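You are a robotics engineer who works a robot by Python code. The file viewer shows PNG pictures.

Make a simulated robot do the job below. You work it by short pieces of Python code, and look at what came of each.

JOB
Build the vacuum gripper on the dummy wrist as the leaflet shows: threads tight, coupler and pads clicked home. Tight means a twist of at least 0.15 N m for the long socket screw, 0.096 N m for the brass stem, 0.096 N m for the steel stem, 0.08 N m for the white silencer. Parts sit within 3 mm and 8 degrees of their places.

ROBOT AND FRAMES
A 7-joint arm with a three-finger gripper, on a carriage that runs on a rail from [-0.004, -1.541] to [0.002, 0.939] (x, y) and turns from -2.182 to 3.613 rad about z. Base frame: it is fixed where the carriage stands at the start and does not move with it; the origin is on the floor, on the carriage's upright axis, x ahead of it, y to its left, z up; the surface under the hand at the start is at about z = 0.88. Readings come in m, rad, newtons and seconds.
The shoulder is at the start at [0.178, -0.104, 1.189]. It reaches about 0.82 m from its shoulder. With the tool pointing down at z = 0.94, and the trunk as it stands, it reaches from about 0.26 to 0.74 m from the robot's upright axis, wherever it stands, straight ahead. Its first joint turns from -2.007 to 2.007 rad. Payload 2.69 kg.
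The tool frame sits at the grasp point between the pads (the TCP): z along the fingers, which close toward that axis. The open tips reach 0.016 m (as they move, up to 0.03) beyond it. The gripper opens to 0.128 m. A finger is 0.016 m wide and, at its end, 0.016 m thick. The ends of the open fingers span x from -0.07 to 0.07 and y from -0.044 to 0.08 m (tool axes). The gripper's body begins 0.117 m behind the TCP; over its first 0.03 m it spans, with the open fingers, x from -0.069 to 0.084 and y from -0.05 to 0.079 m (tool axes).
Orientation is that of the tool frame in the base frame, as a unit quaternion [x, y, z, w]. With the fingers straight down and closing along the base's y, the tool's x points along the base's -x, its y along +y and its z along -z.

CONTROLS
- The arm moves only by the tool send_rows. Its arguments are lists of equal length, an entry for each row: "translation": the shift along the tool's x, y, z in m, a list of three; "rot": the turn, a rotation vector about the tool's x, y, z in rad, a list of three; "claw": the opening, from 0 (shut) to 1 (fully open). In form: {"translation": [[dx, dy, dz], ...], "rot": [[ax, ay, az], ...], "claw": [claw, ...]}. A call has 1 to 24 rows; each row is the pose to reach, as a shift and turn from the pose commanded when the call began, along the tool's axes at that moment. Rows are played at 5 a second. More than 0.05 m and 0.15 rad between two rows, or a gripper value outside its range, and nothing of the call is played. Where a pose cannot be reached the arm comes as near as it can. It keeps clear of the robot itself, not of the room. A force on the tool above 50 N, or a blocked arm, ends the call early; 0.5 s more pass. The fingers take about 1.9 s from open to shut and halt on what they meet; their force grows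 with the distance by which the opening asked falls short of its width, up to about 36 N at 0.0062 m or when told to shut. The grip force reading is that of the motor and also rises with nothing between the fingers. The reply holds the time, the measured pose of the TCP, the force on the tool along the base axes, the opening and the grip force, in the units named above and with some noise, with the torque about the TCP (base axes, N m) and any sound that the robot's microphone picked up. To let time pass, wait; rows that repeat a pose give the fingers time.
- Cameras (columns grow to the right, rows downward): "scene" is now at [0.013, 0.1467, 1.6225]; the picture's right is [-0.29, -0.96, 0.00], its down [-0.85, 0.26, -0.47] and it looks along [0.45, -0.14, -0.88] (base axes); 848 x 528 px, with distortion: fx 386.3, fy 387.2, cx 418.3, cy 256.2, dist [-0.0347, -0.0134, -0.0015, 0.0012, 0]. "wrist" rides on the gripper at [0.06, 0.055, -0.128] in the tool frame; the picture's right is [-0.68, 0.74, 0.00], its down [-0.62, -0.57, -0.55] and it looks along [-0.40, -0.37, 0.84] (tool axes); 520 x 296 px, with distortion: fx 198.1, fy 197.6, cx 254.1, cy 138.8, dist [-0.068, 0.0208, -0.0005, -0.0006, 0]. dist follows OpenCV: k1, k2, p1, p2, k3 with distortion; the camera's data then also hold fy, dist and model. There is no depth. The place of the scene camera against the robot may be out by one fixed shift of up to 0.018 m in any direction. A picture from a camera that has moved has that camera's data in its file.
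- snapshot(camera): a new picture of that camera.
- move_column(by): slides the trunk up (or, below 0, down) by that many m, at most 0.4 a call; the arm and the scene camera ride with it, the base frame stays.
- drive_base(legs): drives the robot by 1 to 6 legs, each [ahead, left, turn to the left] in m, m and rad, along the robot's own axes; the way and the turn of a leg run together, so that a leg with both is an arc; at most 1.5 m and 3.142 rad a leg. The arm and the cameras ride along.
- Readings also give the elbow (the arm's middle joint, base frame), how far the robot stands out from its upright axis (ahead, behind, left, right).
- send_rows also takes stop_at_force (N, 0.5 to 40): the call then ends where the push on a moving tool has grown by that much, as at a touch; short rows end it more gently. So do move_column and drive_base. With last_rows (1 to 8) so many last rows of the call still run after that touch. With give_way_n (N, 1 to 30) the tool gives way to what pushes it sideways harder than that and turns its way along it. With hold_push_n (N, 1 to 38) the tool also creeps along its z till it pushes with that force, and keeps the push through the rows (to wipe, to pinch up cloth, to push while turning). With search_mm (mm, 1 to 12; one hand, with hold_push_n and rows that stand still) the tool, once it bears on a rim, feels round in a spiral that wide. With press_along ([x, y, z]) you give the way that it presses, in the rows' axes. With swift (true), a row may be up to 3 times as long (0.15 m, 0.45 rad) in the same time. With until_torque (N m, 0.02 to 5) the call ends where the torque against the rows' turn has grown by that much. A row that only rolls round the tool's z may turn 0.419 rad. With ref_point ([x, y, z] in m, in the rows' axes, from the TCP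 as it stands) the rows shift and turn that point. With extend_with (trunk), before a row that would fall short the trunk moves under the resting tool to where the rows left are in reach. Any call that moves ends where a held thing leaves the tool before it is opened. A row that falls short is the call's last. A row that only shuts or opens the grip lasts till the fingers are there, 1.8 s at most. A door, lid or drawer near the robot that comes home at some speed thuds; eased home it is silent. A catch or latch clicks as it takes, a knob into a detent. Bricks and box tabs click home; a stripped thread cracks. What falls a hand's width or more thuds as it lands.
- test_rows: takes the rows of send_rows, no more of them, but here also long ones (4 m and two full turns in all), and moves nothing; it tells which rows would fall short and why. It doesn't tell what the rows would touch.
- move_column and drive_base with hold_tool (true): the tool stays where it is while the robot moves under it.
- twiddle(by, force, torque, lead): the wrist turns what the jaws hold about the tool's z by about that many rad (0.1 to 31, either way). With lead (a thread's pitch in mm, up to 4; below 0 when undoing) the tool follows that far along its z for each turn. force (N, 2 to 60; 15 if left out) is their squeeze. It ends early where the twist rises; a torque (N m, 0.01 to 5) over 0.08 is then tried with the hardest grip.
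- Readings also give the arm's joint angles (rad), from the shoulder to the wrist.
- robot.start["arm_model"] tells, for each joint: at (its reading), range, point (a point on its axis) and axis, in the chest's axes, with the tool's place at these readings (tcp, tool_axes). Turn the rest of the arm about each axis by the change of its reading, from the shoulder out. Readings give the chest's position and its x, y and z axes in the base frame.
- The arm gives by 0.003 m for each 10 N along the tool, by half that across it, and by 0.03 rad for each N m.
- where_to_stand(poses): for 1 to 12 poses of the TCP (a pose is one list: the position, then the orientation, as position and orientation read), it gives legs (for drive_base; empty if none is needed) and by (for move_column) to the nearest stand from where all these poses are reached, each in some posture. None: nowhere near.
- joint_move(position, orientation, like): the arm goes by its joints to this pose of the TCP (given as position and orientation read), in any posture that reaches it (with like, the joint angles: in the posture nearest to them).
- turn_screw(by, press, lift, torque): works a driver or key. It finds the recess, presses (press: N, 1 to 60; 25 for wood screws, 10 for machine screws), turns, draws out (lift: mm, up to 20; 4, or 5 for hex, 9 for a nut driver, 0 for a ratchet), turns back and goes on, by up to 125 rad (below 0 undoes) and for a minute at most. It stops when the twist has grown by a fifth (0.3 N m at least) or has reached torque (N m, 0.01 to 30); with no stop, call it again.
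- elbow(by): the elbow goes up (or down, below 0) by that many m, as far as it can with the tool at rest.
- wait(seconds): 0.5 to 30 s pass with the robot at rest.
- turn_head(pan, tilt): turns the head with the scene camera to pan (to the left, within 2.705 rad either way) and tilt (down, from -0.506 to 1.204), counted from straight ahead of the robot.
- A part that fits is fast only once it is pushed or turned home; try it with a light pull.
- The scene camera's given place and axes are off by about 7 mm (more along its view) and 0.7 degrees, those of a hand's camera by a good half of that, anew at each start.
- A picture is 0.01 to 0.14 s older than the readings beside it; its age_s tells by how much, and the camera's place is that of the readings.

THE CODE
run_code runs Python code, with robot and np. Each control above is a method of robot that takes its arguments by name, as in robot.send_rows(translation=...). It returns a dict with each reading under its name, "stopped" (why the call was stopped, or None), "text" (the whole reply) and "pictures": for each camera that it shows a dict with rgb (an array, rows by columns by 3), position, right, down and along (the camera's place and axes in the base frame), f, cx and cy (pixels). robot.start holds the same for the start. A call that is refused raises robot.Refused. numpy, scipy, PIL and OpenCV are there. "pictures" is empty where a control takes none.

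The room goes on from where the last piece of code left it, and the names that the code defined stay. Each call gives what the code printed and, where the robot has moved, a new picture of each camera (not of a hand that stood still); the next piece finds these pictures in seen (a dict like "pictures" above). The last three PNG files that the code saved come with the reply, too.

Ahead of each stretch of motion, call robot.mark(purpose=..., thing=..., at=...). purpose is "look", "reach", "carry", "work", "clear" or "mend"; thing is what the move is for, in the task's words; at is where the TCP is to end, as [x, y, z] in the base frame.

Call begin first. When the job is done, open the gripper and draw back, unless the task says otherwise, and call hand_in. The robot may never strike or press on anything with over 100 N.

Request:
begin()

```text
The code runs in /workdir/runs/start0.
time_s: 0.0
position: [0.5267, -0.2705, 1.1662]
orientation: [0.0, 1.0, 0.001, 0.0]
force: [0.0, 0.5, -0.8]
wrist_torque: [0.01, 0.01, 0.01]
finger_gap: 0.1283
grasp_force: 0.0
joint angles: [0.721, -0.278, 0.428, 1.337, -0.496, 1.649, -0.941]
elbow: [0.3156, -0.1707, 1.4535]
trunk travel left (down, up): [-0.826, 0.164]
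robot x, y, heading: [0.0009, 0.0001, -0.001]
stands out: [0.607, 0.218, 1.15, 1.751]
chest position: [-0.0005, 0.0003, 1.2097]
chest axes: [[1.0, 0.0, 0.0], [0.0, 1.0, 0.0], [0.0, 0.0, 1.0]]
head pan, tilt: [-0.293, 1.086]
at 0 s; pictures: scene, wrist
```

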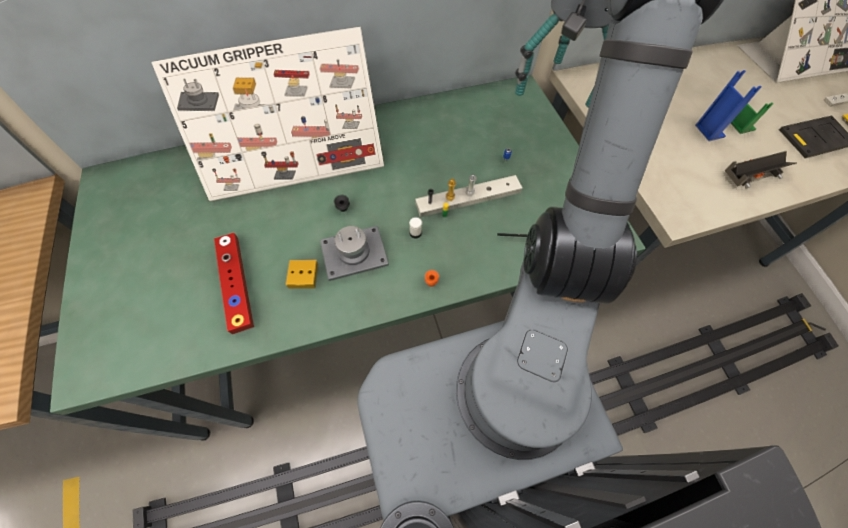

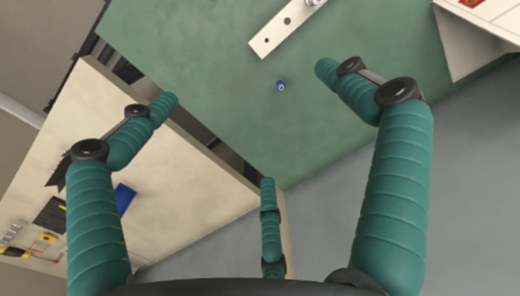

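```python
import numpy as np, cv2
from PIL import Image
print(robot.start.keys())
print(robot.start['arm_model'])
P=robot.start['pictures']
for k,v in P.items():
    print(k,{a:b for a,b in v.items() if a!='rgb'})
im=P['scene']['rgb']
def crop(im,x0,y0,x1,y1,s,name):
    c=im[y0:y1,x0:x1]
    c=cv2.resize(c,None,fx=s,fy=s,interpolation=cv2.INTER_CUBIC)
    Image.fromarray(c).save(name)
crop(im,140,20,400,210,5,'a.png')
crop(im,200,130,560,350,4,'b.png')
print([m for m in dir(robot) if not m.startswith('_')])
```

```text
dict_keys(['stopped', 'text', 'time_s', 'position', 'orientation', 'force', 'wrist_torque', 'finger_gap', 'grasp_force', 'joint angles', 'elbow', 'trunk travel left (down, up)', 'robot x, y, heading', 'stands out', 'chest position', 'chest axes', 'head pan, tilt', 'pictures', 'arm_model'])
{'at': [0.72169, -0.27716, 0.42691, 1.33657, -0.49585, 1.64899, -0.94003], 'range': [[-1.95477, 1.95477], [-2.35619, 2.35619], [-0.31416, 2.70526], [0.03491, 2.56563], [-2.86234, 2.86234], [-2.86234, 2.86234], [-3.00197, 3.00197]], 'point': [[0.06, 0.0, -0.1], [0.1779, -0.1037, -0.02], [0.1779, -0.1037, 0.0], [0.3141, -0.1686, 0.2469], [0.3863, -0.203, 0.2671], [0.5267, -0.2698, 0.2367], [0.5267, -0.2698, 0.1667]], 'axis': [[0.0, 0.0, -1.0], [0.0, 0.0, -1.0], [0.4299, 0.9029, 0.0], [0.4299, 0.9029, 0.0], [0.8861, -0.422, -0.1916], [0.6994, 0.5106, -0.5002], [0.0, 0.0, -1.0]], 'slides': [False, False, False, False, False, False, False], 'tcp': [0.5267, -0.2698, -0.0433], 'tool_axes': [[-1.0, 0.0001, 0.0], [0.0001, 1.0, 0.0], [0.0, 0.0, -1.0]]}
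scene {'position': array([0.013 , 0.1467, 1.6225]), 'right': array([-0.2897, -0.9571,  0.    ]), 'down': array([-0.8465,  0.2562, -0.4667]), 'along': array([ 0.4467, -0.1352, -0.8844]), 'f': 386.3, 'cx': 418.3, 'cy': 256.2, 'fy': 387.2, 'dist': array([-0.0347, -0.0134, -0.0015,  0.0012,  0.    ]), 'model': 'radial', 'age_s': 0.034}
wrist {'position': array([ 0.4682, -0.2149,  1.2933]), 'right': array([ 6.764e-01,  7.365e-01, -3.000e-04]), 'down': array([ 0.6153, -0.5649,  0.55  ]), 'along': array([ 0.4048, -0.3721, -0.8352]), 'f': 198.1, 'cx': 254.1, 'cy': 138.8, 'fy': 197.6, 'dist': array([-0.068 ,  0.0208, -0.0005, -0.0006,  0.    ]), 'model': 'radial', 'age_s': 0.045}
['Refused', 'start']
at 0 s; pictures: a.png, b.png
```

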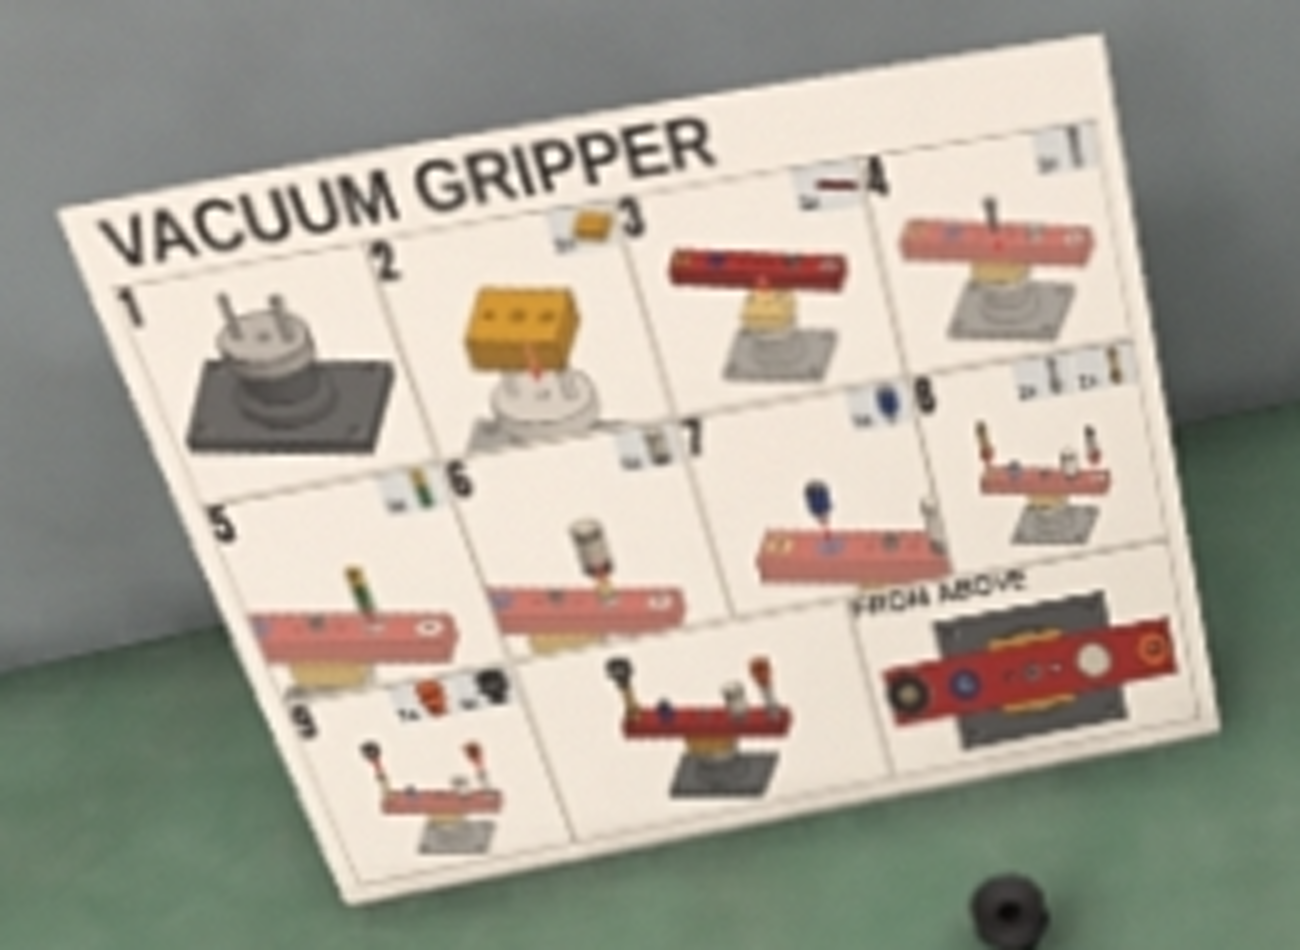

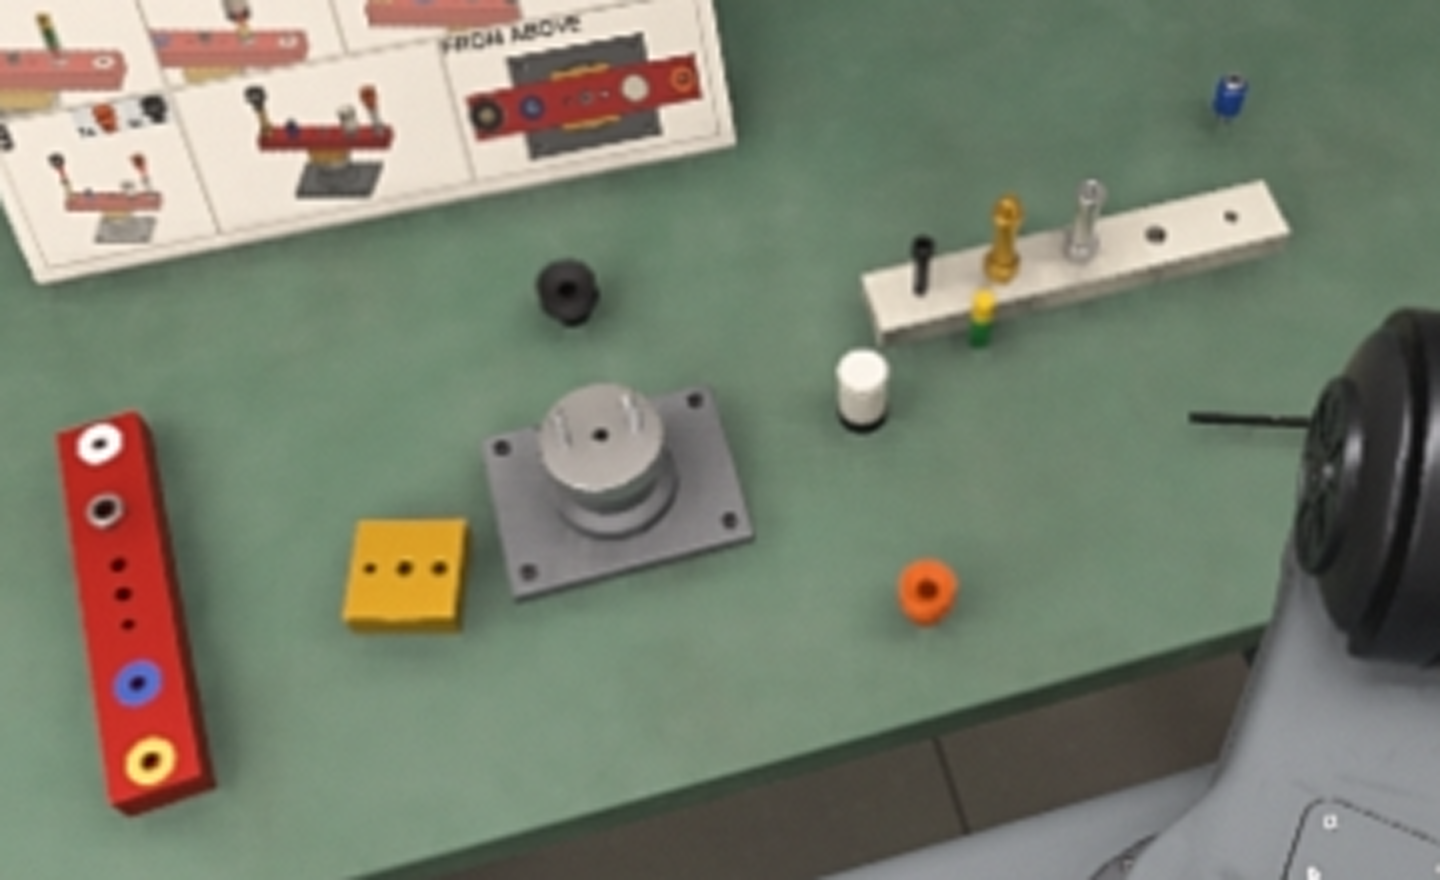

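```python
from scipy.spatial.transform import Rotation as Rot
def Kof(c): return np.array([[c['f'],0,c['cx']],[0,c.get('fy',c['f']),c['cy']],[0,0,1.]])
def Rof(c): return np.array([c['right'],c['down'],c['along']]).T
def ray(c,u,v):
    p=cv2.undistortPointsIter(np.array([[[u,v]]],float),Kof(c),np.array(c['dist']),None,None,(3,50,1e-9))[0,0]
    d=Rof(c)@np.array([p[0],p[1],1.]); return d/np.linalg.norm(d)
def onz(c,u,v,z):
    d=ray(c,u,v); o=np.array(c['position']); return o+d*(z-o[2])/d[2]
def proj(c,X):
    X=np.atleast_2d(np.array(X,float)); q=(X-np.array(c['position']))@np.linalg.inv(Rof(c)).T
    return cv2.projectPoints(q,np.zeros(3),np.zeros(3),Kof(c),np.array(c['dist']))[0][:,0]
def avg(cam,n=8):
    L=[robot.snapshot(camera=cam) for i in range(n)]
    cs=[l['pictures'][cam] for l in L]
    c=dict(cs[-1]); c['f32']=np.mean([x['rgb'].astype(np.float32) for x in cs],0)
    c['rgb']=np.clip(c['f32']+.5,0,255).astype(np.uint8)
    for k in ['position','right','down','along']: c[k]=np.mean([x[k] for x in cs],0)
    return c
r=robot.snapshot(camera='scene'); print(r.keys(), r['text'])
S0=avg('scene',12); W0=avg('wrist',8)
print(robot.snapshot(camera='scene')['text'])
np.set_printoptions(precision=4,suppress=True)
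for n,(u,v,z) in dict(wrist=(350,238.7,.93),spacer=(301,272,.90),beam=(230.7,278.5,.905),white=(225,241,.905),yel=(237.5,320,.905),blackpad=(341.7,202.5,.90),orange=(431.7,277.5,.90),sil=(415.5,233,.88),cart=(445,215,.88),screw=(430,202,.90),brass=(450,197,.90),steel=(470,192,.90),coup=(506,160,.88),key=(497,234,.88)).items():
    print(n,onz(S0,u,v,z))
src=np.float32([[151.5,61.5],[360.5,26.5],[384,166.5],[209,201]]); dst=np.float32([[0,0],[1500,0],[1500,1100],[0,1100]])
H=cv2.getPerspectiveTransform(src,dst)
o=cv2.warpPerspective(S0['rgb'],H,(1500,1100),flags=cv2.INTER_LANCZOS4); Image.fromarray(o).save('a.png')
crop(S0['rgb'],270,180,410,300,9,'b.png')
crop(S0['rgb'],400,135,540,295,8,'c.png')
```

```text
dict_keys(['stopped', 'text', 'taken', 'pictures']) taken
taken
wrist [0.4432 0.1649 0.93  ]
spacer [0.413  0.2805 0.9   ]
beam [0.4375 0.4221 0.905 ]
white [0.5321 0.4278 0.905 ]
yel [0.3429 0.4158 0.905 ]
blackpad [0.5612 0.1639 0.9   ]
orange [0.3227 0.0242 0.9   ]
sil [0.4461 0.0222 0.88  ]
cart [ 0.4726 -0.0566  0.88  ]
screw [ 0.5038 -0.0297  0.9   ]
brass [ 0.5039 -0.078   0.9   ]
steel [ 0.5039 -0.1271  0.9   ]
coup [ 0.5848 -0.2561  0.88  ]
key [ 0.3906 -0.152   0.88  ]
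at 0 s; pictures: a.png, b.png, c.png
```

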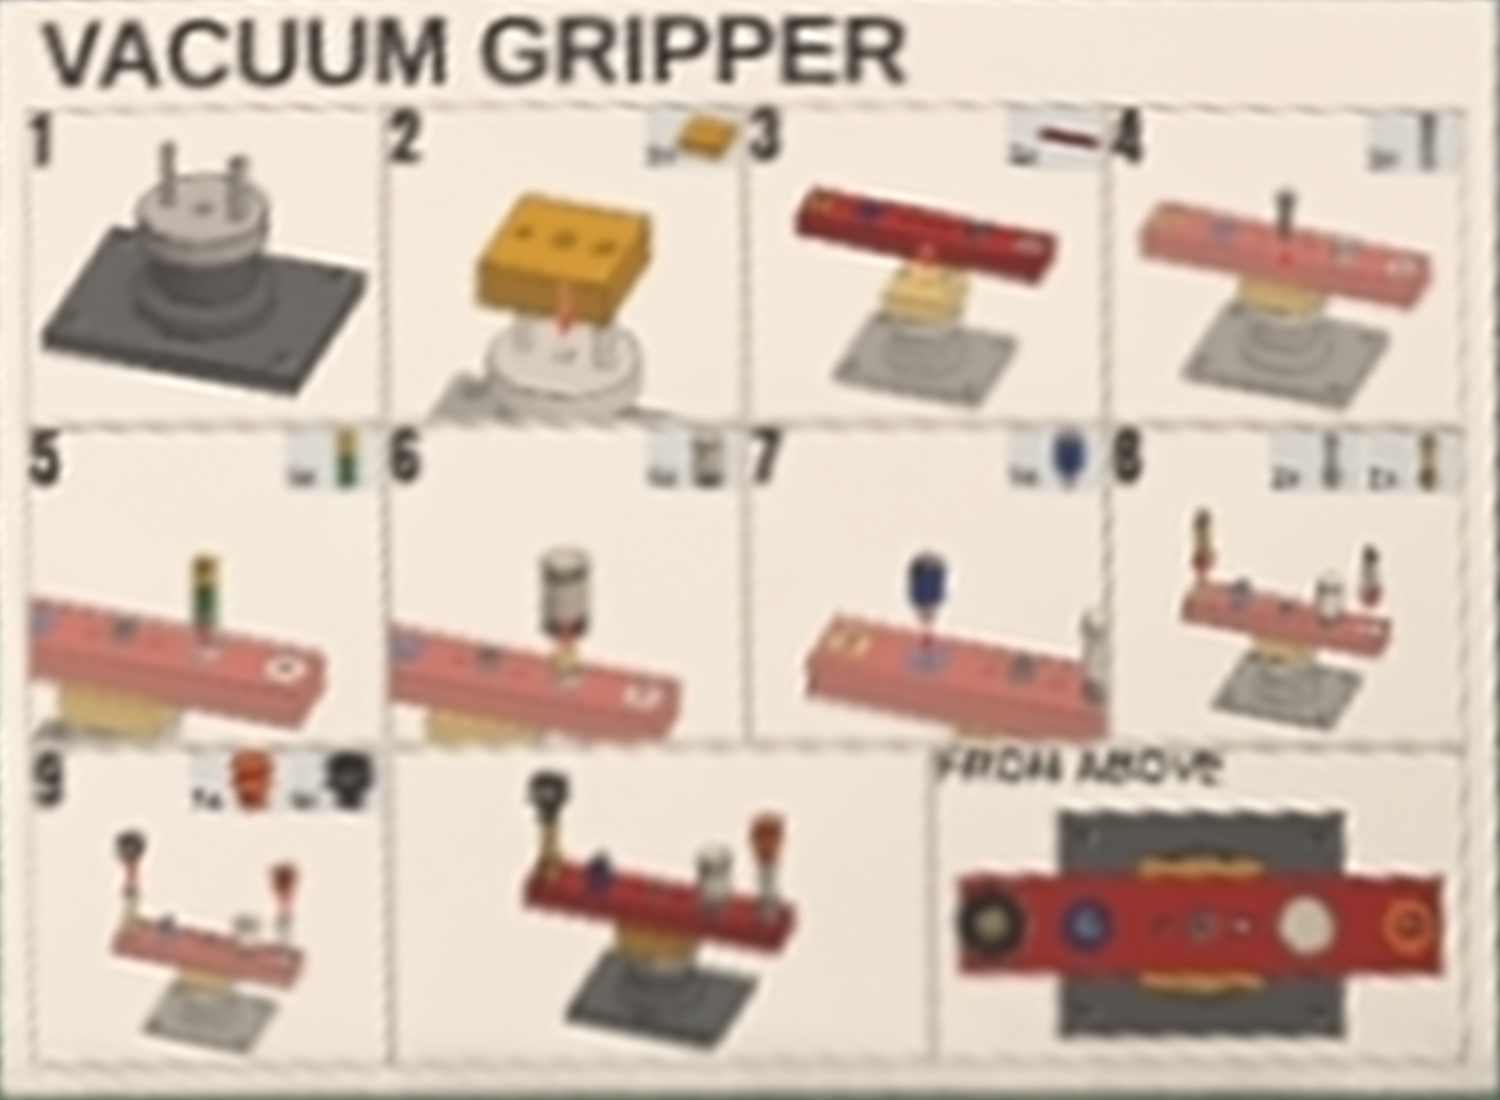

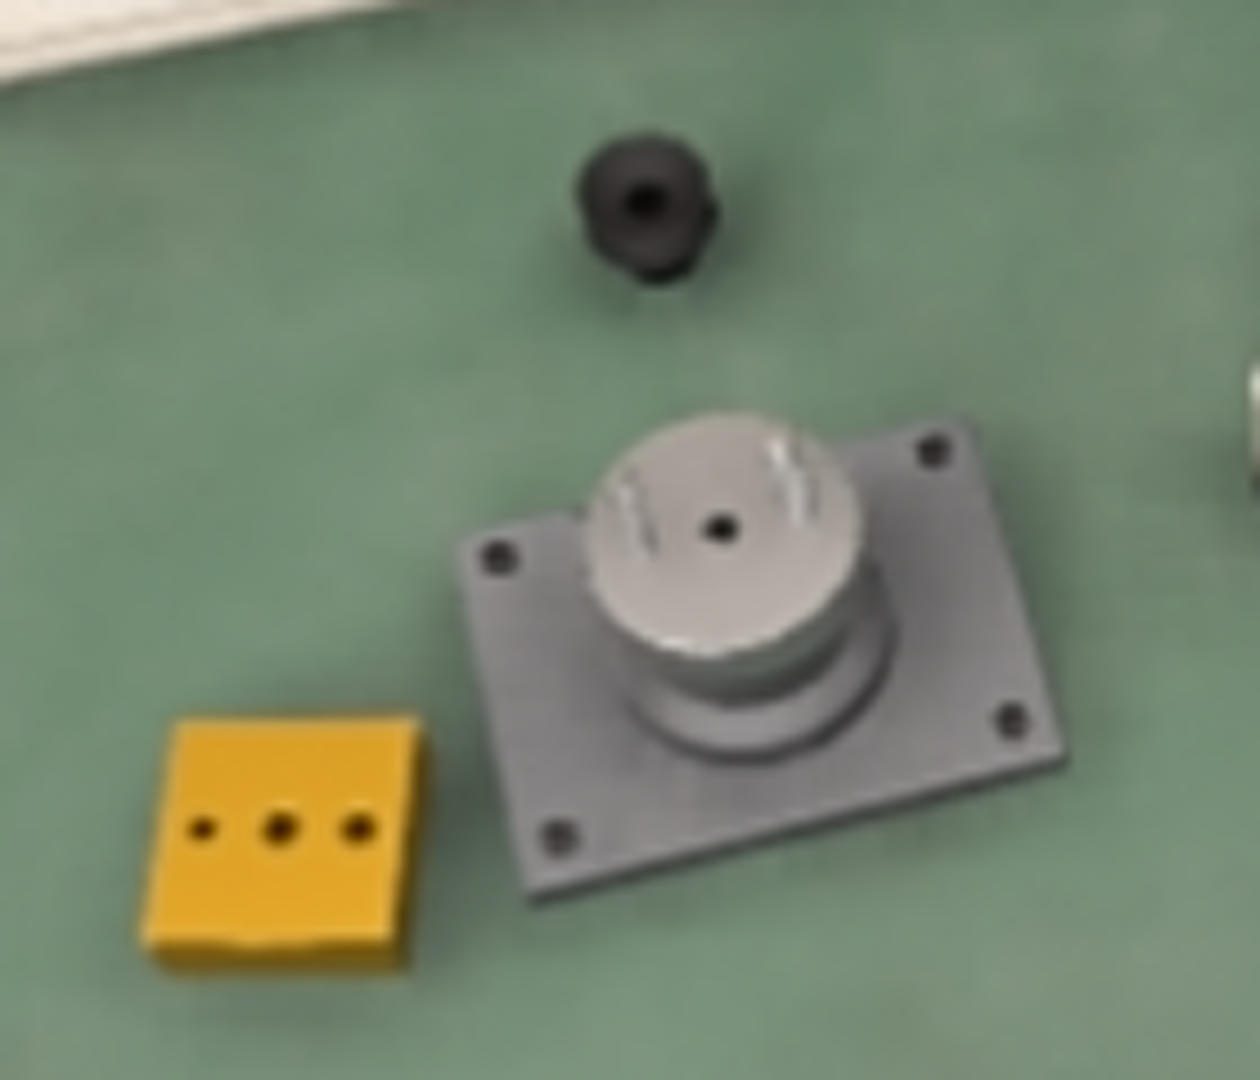

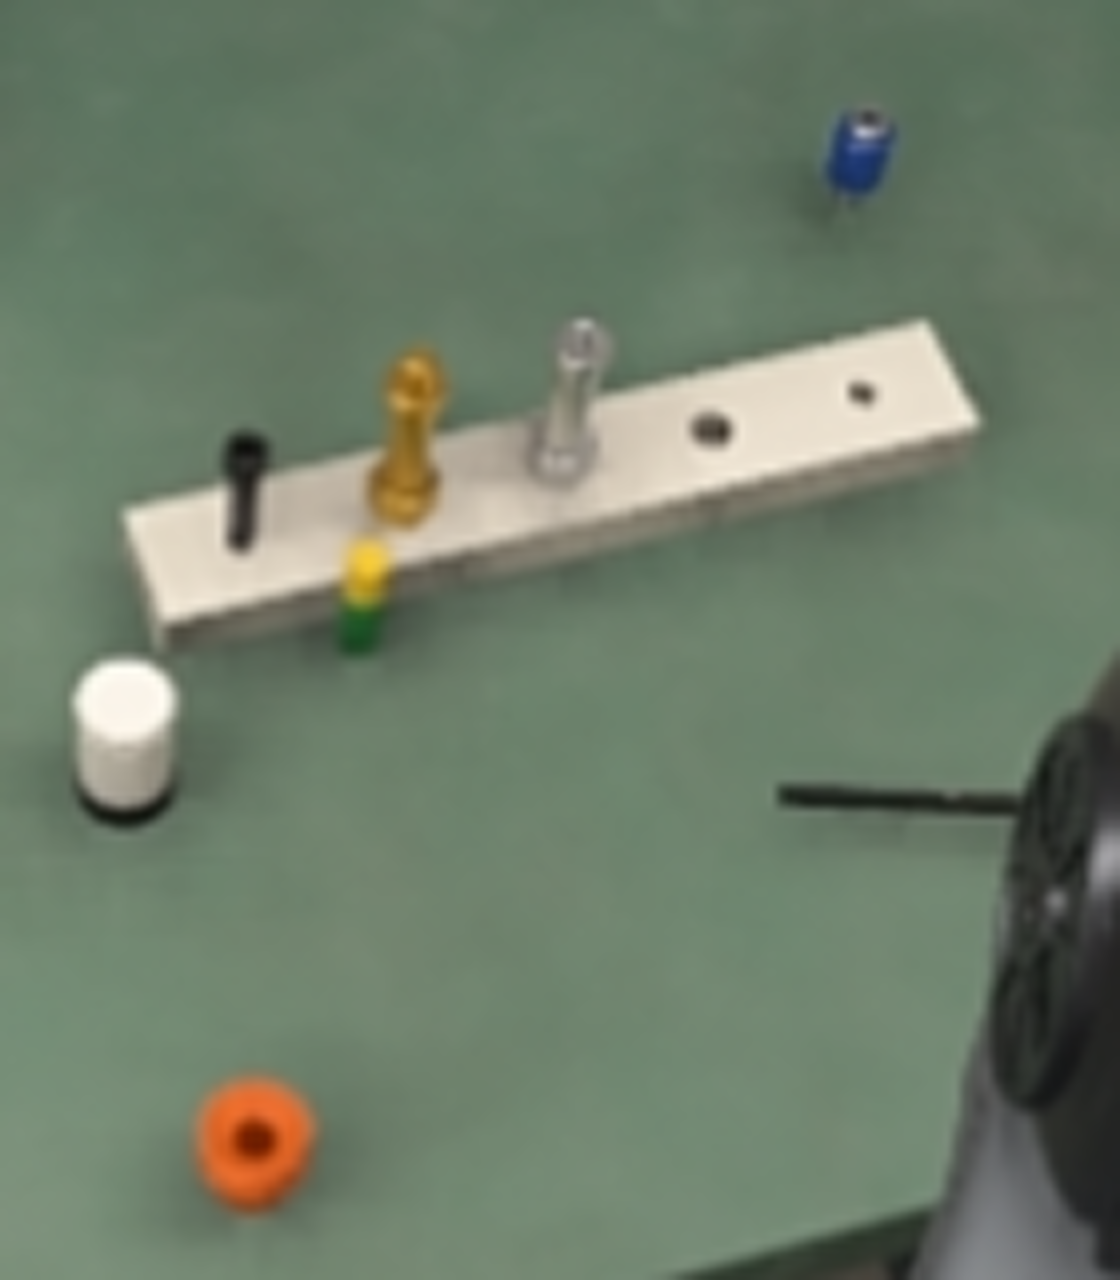

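```python
def uc(x0,y0,s,p): return (x0+(p[0]+.5)/s-.5, y0+(p[1]+.5)/s-.5)
C=[onz(S0,*uc(270,180,9,p),.896) for p in [(178,720),(420,716),(388,945),(142,947)]]
for i in range(4):
    d=C[(i+1)%4]-C[i]; print(C[i],np.linalg.norm(d),np.degrees(np.arctan2(d[1],d[0])))
print([onz(S0,*uc(270,180,9,p),.896) for p in [(202,828),(280,828),(358,828)]])
print('bottom',onz(S0,*uc(270,180,9,(408,972)),.88))
print('plate',[onz(S0,*uc(270,180,9,p),.888) for p in [(498,556),(932,450),(1011,720),(559,836)]])
for z in [.92,.93,.94]: print(z,[onz(S0,*uc(270,180,9,p),z) for p in [(721,528),(645,548),(800,512),(582,540),(862,515)]])
crop(S0['rgb'],195,222,275,342,10,'a.png')
crop(W0['rgb'],0,0,520,296,3,'b.png')
```

```text
[0.4516 0.3007 0.896 ] 0.05748543092923265 -105.71066813167228
[0.436  0.2453 0.896 ] 0.05875798080192793 162.9942058027867
[0.3798 0.2625 0.896 ] 0.05660640283820481 73.84005897247901
[0.3956 0.3169 0.896 ] 0.05830082339070642 -16.15025807537992
[array([0.4217, 0.2993, 0.896 ]), array([0.4164, 0.2817, 0.896 ]), array([0.4112, 0.2642, 0.896 ])]
bottom [0.3798 0.2617 0.88  ]
plate [array([0.4788, 0.2205, 0.888 ]), array([0.4774, 0.1116, 0.888 ]), array([0.3988, 0.1114, 0.888 ]), array([0.3999, 0.2205, 0.888 ])]
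0.92 [array([0.4507, 0.1656, 0.92  ]), array([0.4506, 0.1838, 0.92  ]), array([0.4496, 0.1469, 0.92  ]), array([0.457 , 0.1976, 0.92  ]), array([0.4446, 0.1331, 0.92  ])]
0.93 [array([0.4445, 0.1654, 0.93  ]), array([0.4444, 0.1833, 0.93  ]), array([0.4434, 0.1469, 0.93  ]), array([0.4507, 0.1969, 0.93  ]), array([0.4384, 0.1333, 0.93  ])]
0.94 [array([0.4383, 0.1651, 0.94  ]), array([0.4381, 0.1828, 0.94  ]), array([0.4372, 0.1469, 0.94  ]), array([0.4444, 0.1961, 0.94  ]), array([0.4323, 0.1335, 0.94  ])]
at 0 s; pictures: a.png, b.png
```

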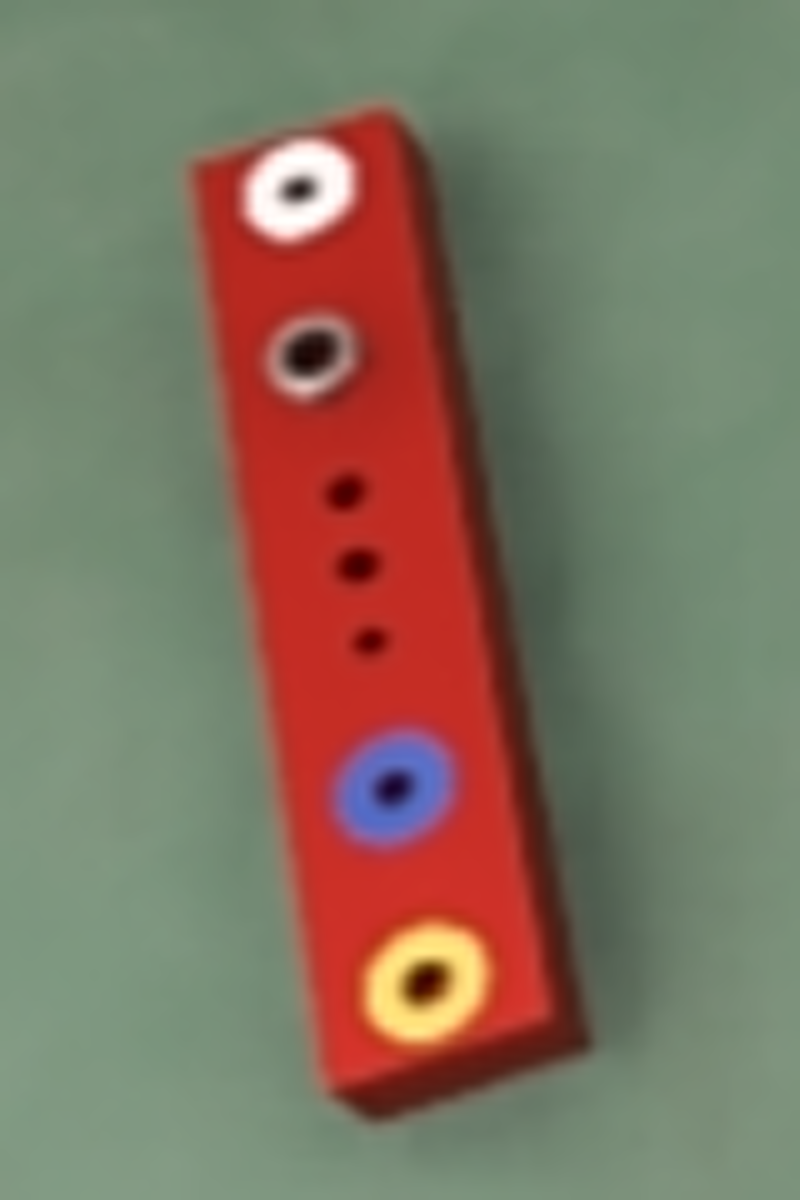

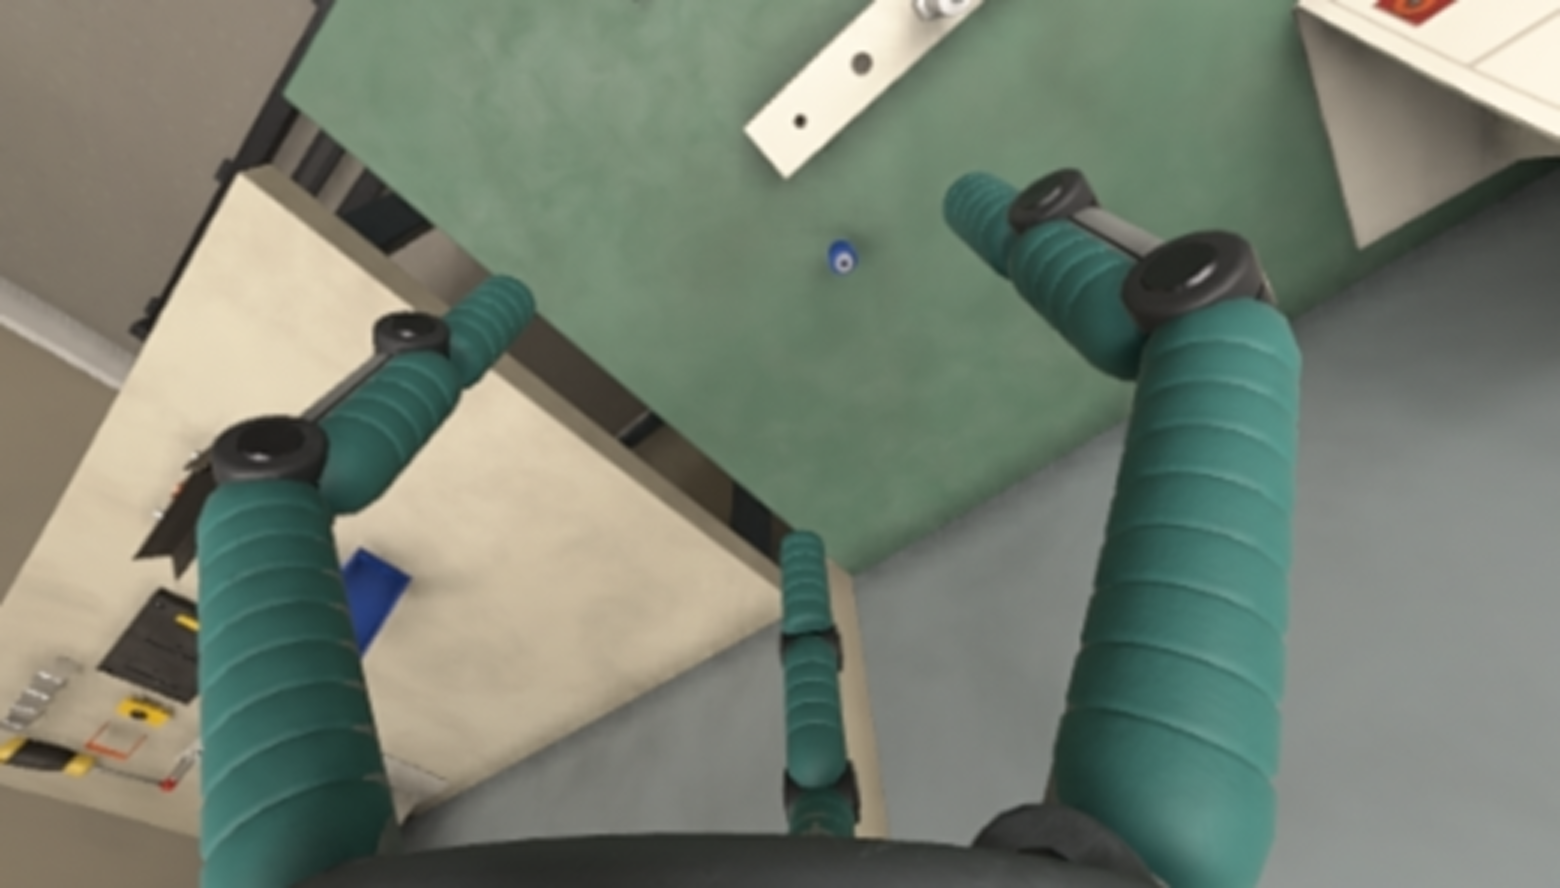

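```python
for i in range(4):
    c=robot.snapshot(camera='wrist')['pictures']['wrist']; print(c['position'],c['right'],c['along'], c['rgb'][100,200])
def Ryaw(deg): return Rot.from_euler('z',deg,degrees=True)*Rot.from_quat([0,1,0,0])
class St: pass
st=St(); st.p=np.array([0.5267,-0.2700,1.1663]); st.R=Ryaw(0); st.claw=1.0
def rows_for(poses):
    T=[];Q=[];Cw=[]
    for p,R,c in poses:
        T.append(st.R.inv().apply(np.array(p)-st.p).tolist()); Q.append((st.R.inv()*R).as_rotvec().tolist()); Cw.append(float(c))
    return dict(translation=T,rot=Q,claw=Cw)
r=robot.test_rows(**rows_for([([.45,-.05,1.08],Ryaw(-5),1),([.42,.15,1.05],Ryaw(-10),1),([.414,.274,.98],Ryaw(-16.5),1),([.414,.274,.91],Ryaw(-16.5),1),([.44,.16,1.0],Ryaw(0),1),([.44,.42,.92],Ryaw(3),1),([.44,.16,1.0],Ryaw(-90),1)]))
print(r['text'])
q=lambda y: Ryaw(y).as_quat().tolist()
print(robot.where_to_stand(poses=[[.44,.42,.91]+q(3),[.44,.16,1.0]+q(-90),[.585,-.256,.92]+q(0),[.323,.024,.91]+q(0),[.44,.26,1.08]+q(0),[.44,.07,1.08]+q(0)])['text'])
```

```text
[ 0.4682 -0.2149  1.2933] [ 0.6764  0.7365 -0.0003] [ 0.4048 -0.3721 -0.8352] [115 137 114]
[ 0.4682 -0.2149  1.2933] [ 0.6764  0.7365 -0.0003] [ 0.4048 -0.3721 -0.8352] [113 135 113]
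[ 0.4682 -0.2149  1.2933] [ 0.6764  0.7365 -0.0003] [ 0.4048 -0.3721 -0.8352] [112 133 111]
[ 0.4682 -0.2149  1.2933] [ 0.6764  0.7365 -0.0003] [ 0.4048 -0.3721 -0.8352] [126 148 124]
every row is in reach
legs: [[0.0004, 0.1477, 0.0]]
by: 0.1
at 0 s; pictures: scene, wrist
```

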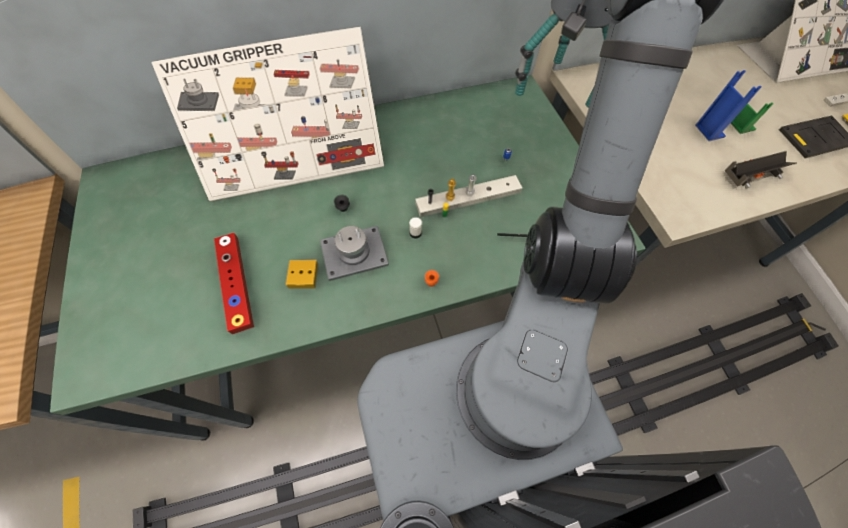

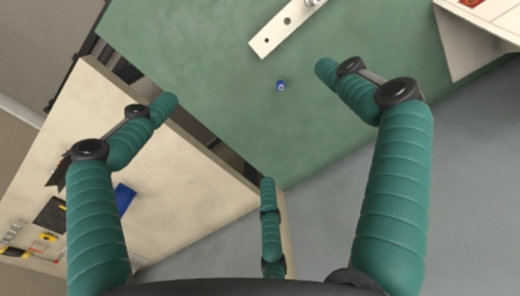

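```python
for p,y in [([.44,.42,.91],3),([.44,.16,1.0],-90),([.585,-.256,.92],0),([.323,.024,.91],0),([.323,.024,.91],-90),([.44,.26,1.08],0),([.44,.07,1.08],0),([.56,.164,.91],0),([.446,.022,.91],0),([.504,-.03,.93],-60)]:
    t=robot.test_rows(**rows_for([([p[0],p[1],1.08],Ryaw(y),1),(p,Ryaw(y),1)]))['text']
    print(p,y,t,'|',robot.where_to_stand(poses=[p+q(y)])['text'].replace('\n',' '))
for uv in [(209,201),(384,166.5)]: print(onz(S0,*uv,.88))
for uv in [(52,411),(510,290),(83,168),(527,75)]: print(onz(S0,*uv,.88))
for z in [1.05,1.1,1.15]: print(onz(S0,151.5,61.5,z),onz(S0,360.5,26.5,z))
```

```text
[0.44, 0.42, 0.91] 3 every row is in reach | legs: [[0.0005, 0.2227, 0.0]] by: 0.0
[0.44, 0.16, 1.0] -90 every row is in reach | legs: [] by: 0.0
[0.585, -0.256, 0.92] 0 every row is in reach | legs: [] by: 0.0
[0.323, 0.024, 0.91] 0 every row is in reach | legs: [] by: 0.0
[0.323, 0.024, 0.91] -90 every row is in reach | legs: [] by: 0.0
[0.44, 0.26, 1.08] 0 every row is in reach | legs: [[0.0002, 0.0727, 0.0]] by: 0.0
[0.44, 0.07, 1.08] 0 every row is in reach | legs: [] by: 0.0
[0.56, 0.164, 0.91] 0 every row is in reach | legs: [[0.0002, 0.0727, 0.0]] by: 0.0
[0.446, 0.022, 0.91] 0 every row is in reach | legs: [] by: 0.0
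[0.504, -0.03, 0.93] -60 every row is in reach | legs: [] by: 0.0
[0.6743 0.4683 0.88  ]
[0.6529 0.042  0.88  ]
[0.2712 0.7954 0.88  ]
[ 0.2567 -0.1264  0.88  ]
[0.8857 0.792  0.88  ]
[ 0.8673 -0.4434  0.88  ]
[0.9899 0.5196 1.05  ] [0.9605 0.0107 1.05  ]
[0.9046 0.487  1.1   ] [0.8778 0.0225 1.1   ]
[0.8192 0.4545 1.15  ] [0.795  0.0344 1.15  ]
at 0 s; pictures: scene, wrist
```

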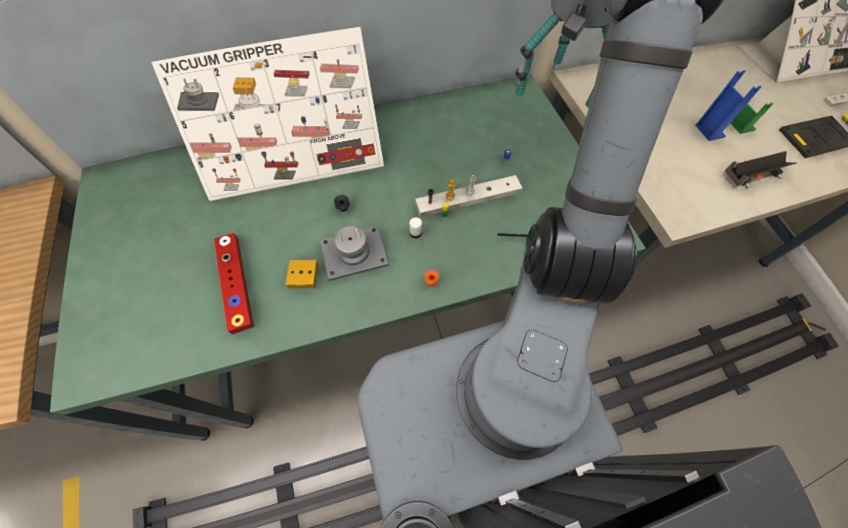

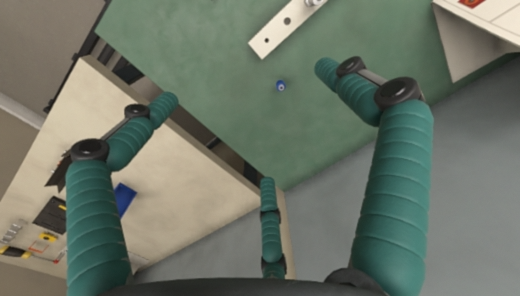

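```python
from scipy.spatial.transform import Slerp
from scipy.interpolate import PchipInterpolator
V={}   # stored views
LOG=[]
def brief(r):
    p=np.array(r['position']); R=Rot.from_quat(r['orientation'])
    e=(R*Rot.from_quat([0,1,0,0]).inv()).as_euler('ZYX',degrees=True)
    print('t',r['time_s'],'p',p,'ypr',e.round(2),'F',r['force'],'T',r['wrist_torque'],'gap',r['finger_gap'],'gf',r['grasp_force'],'stopped',r['stopped'])
    known=('time_s','position','orientation','force:','wrist_torque','finger_gap','grasp_force','elbow','trunk travel','robot x','stands out','chest','head pan')
    for l in r['text'].split('\n'):
        if not l.startswith(known): print('   ',l)
def send(poses,**kw):
    r=robot.send_rows(**rows_for(poses),**kw); LOG.append(r); st.r=r
    st.p=np.array(poses[-1][0],float); st.R=poses[-1][1]; st.claw=poses[-1][2]
    brief(r); return r
def path(pts,R=None,claw=None,step=.04,rstep=.13,nmin=2,cw=(0,1),rw=(0,1),ease=True):
    pts=np.vstack([st.p,np.atleast_2d(np.array(pts,float))])
    R=st.R if R is None else (Ryaw(R) if np.isscalar(R) else R); claw=st.claw if claw is None else claw
    d=np.r_[0,np.cumsum(np.linalg.norm(np.diff(pts,axis=0),axis=1)+1e-9)]
    f=PchipInterpolator(d/d[-1],pts); rv=(st.R.inv()*R).as_rotvec()
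    for n in range(nmin,200):
        t=np.arange(n+1)/n
        s=(0.5*t+0.5*(3*t**2-2*t**3)) if ease else t
        P_=f(s); a=np.clip((s-rw[0])/(rw[1]-rw[0]),0,1); b=np.clip((s-cw[0])/(cw[1]-cw[0]),0,1)
        if np.linalg.norm(np.diff(P_,axis=0),axis=1).max()<=step and np.diff(a).max()*np.linalg.norm(rv)<=rstep: break
    return [(P_[i],st.R*Rot.from_rotvec(rv*a[i]),st.claw+(claw-st.claw)*b[i]) for i in range(1,n+1)]
def go(pts,R=None,claw=None,kw={},**k):
    ps=path(pts,R,claw,**k)
    for i in range(0,len(ps),24):
        r=send(ps[i:i+24],**kw)
        if r['stopped']: print('STOPPED'); break
    return r
def view(name,n=6,scene=False):
    c=avg('wrist',n); c['cmd_p']=st.p.copy(); c['cmd_R']=st.R; c['r']={k:v for k,v in st.r.items() if k!='pictures'}
    V[name]=c
    if scene: V[name+'_s']=avg('scene',n)
    return c
st.r=robot.start; W0['cmd_p']=st.p.copy(); W0['cmd_R']=st.R; W0['r']=robot.start; V['w0']=W0; V['w0_s']=S0
robot.mark(purpose='reach',thing='yellow spacer',at=[.414,.274,.908])
go([.485,-.08,1.06],-6); view('w1',scene=True)
go([.455,.05,1.03],-10); view('w2')
go([.432,.175,1.015],-14); view('w3')
for k in ['w0','w1','w2','w3']:
    c=V[k]; print(k,c['cmd_R'].inv().apply(c['position']-c['cmd_p']),Rot.from_quat(c['r']['orientation']).inv().apply(c['position']-np.array(c['r']['position'])), c['cmd_R'].inv().apply(c['right']),c['cmd_R'].inv().apply(c['along']))
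for k,n in zip(['w1','w2','w3'],'abc'): crop(V[k]['rgb'],0,0,520,296,3,n+'.png')
```

```text
t 1.9 p [ 0.4847 -0.0798  1.0596] ypr [-5.73 -0.12 -0.11] F [-0.2, -0.5, 0.5] T [0.02, -0.01, 0.0] gap 0.1283 gf 0.0 stopped None
    joint angles: [0.483, -0.457, 0.22, 2.145, -0.237, 0.902, -0.164]
    joints allow a turn about the tool's z of: [3.491, -2.967]
t 3.4 p [0.4544 0.0518 1.0293] ypr [-10.1   0.    0. ] F [0.8, 1.3, 0.3] T [0.01, 0.01, -0.02] gap 0.1283 gf 0.1 stopped None
    joint angles: [0.199, -0.531, 0.213, 2.334, -0.178, 0.693, 0.328]
    joints allow a turn about the tool's z of: [2.967, -3.491]
t 4.7 p [0.431  0.1763 1.0127] ypr [-14.14  -0.01  -0.11] F [-0.3, -1.1, -0.7] T [-0.01, -0.02, -0.04] gap 0.1283 gf 0.0 stopped None
    joint angles: [-0.091, -0.56, 0.3, 2.288, -0.169, 0.646, 0.737]
    joints allow a turn about the tool's z of: [2.443, -3.84]
w0 [ 0.0585  0.0551 -0.127 ] [ 0.0585  0.0559 -0.127 ] [-0.6764  0.7365  0.0003] [-0.4048 -0.3721  0.8352]
w1 [ 0.0602  0.054  -0.1268] [ 0.0593  0.0539 -0.1274] [-0.6729  0.7398 -0.0024] [-0.4069 -0.3675  0.8363]
w2 [ 0.06    0.0563 -0.126 ] [ 0.0592  0.0546 -0.1267] [-0.6771  0.7359  0.001 ] [-0.4027 -0.3717  0.8365]
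w3 [ 0.0606  0.057  -0.125 ] [ 0.0594  0.0556 -0.1274] [-0.6789  0.7343  0.0027] [-0.4033 -0.3759  0.8343]
at 5 s; pictures: scene, wrist, a.png, b.png, c.png
```

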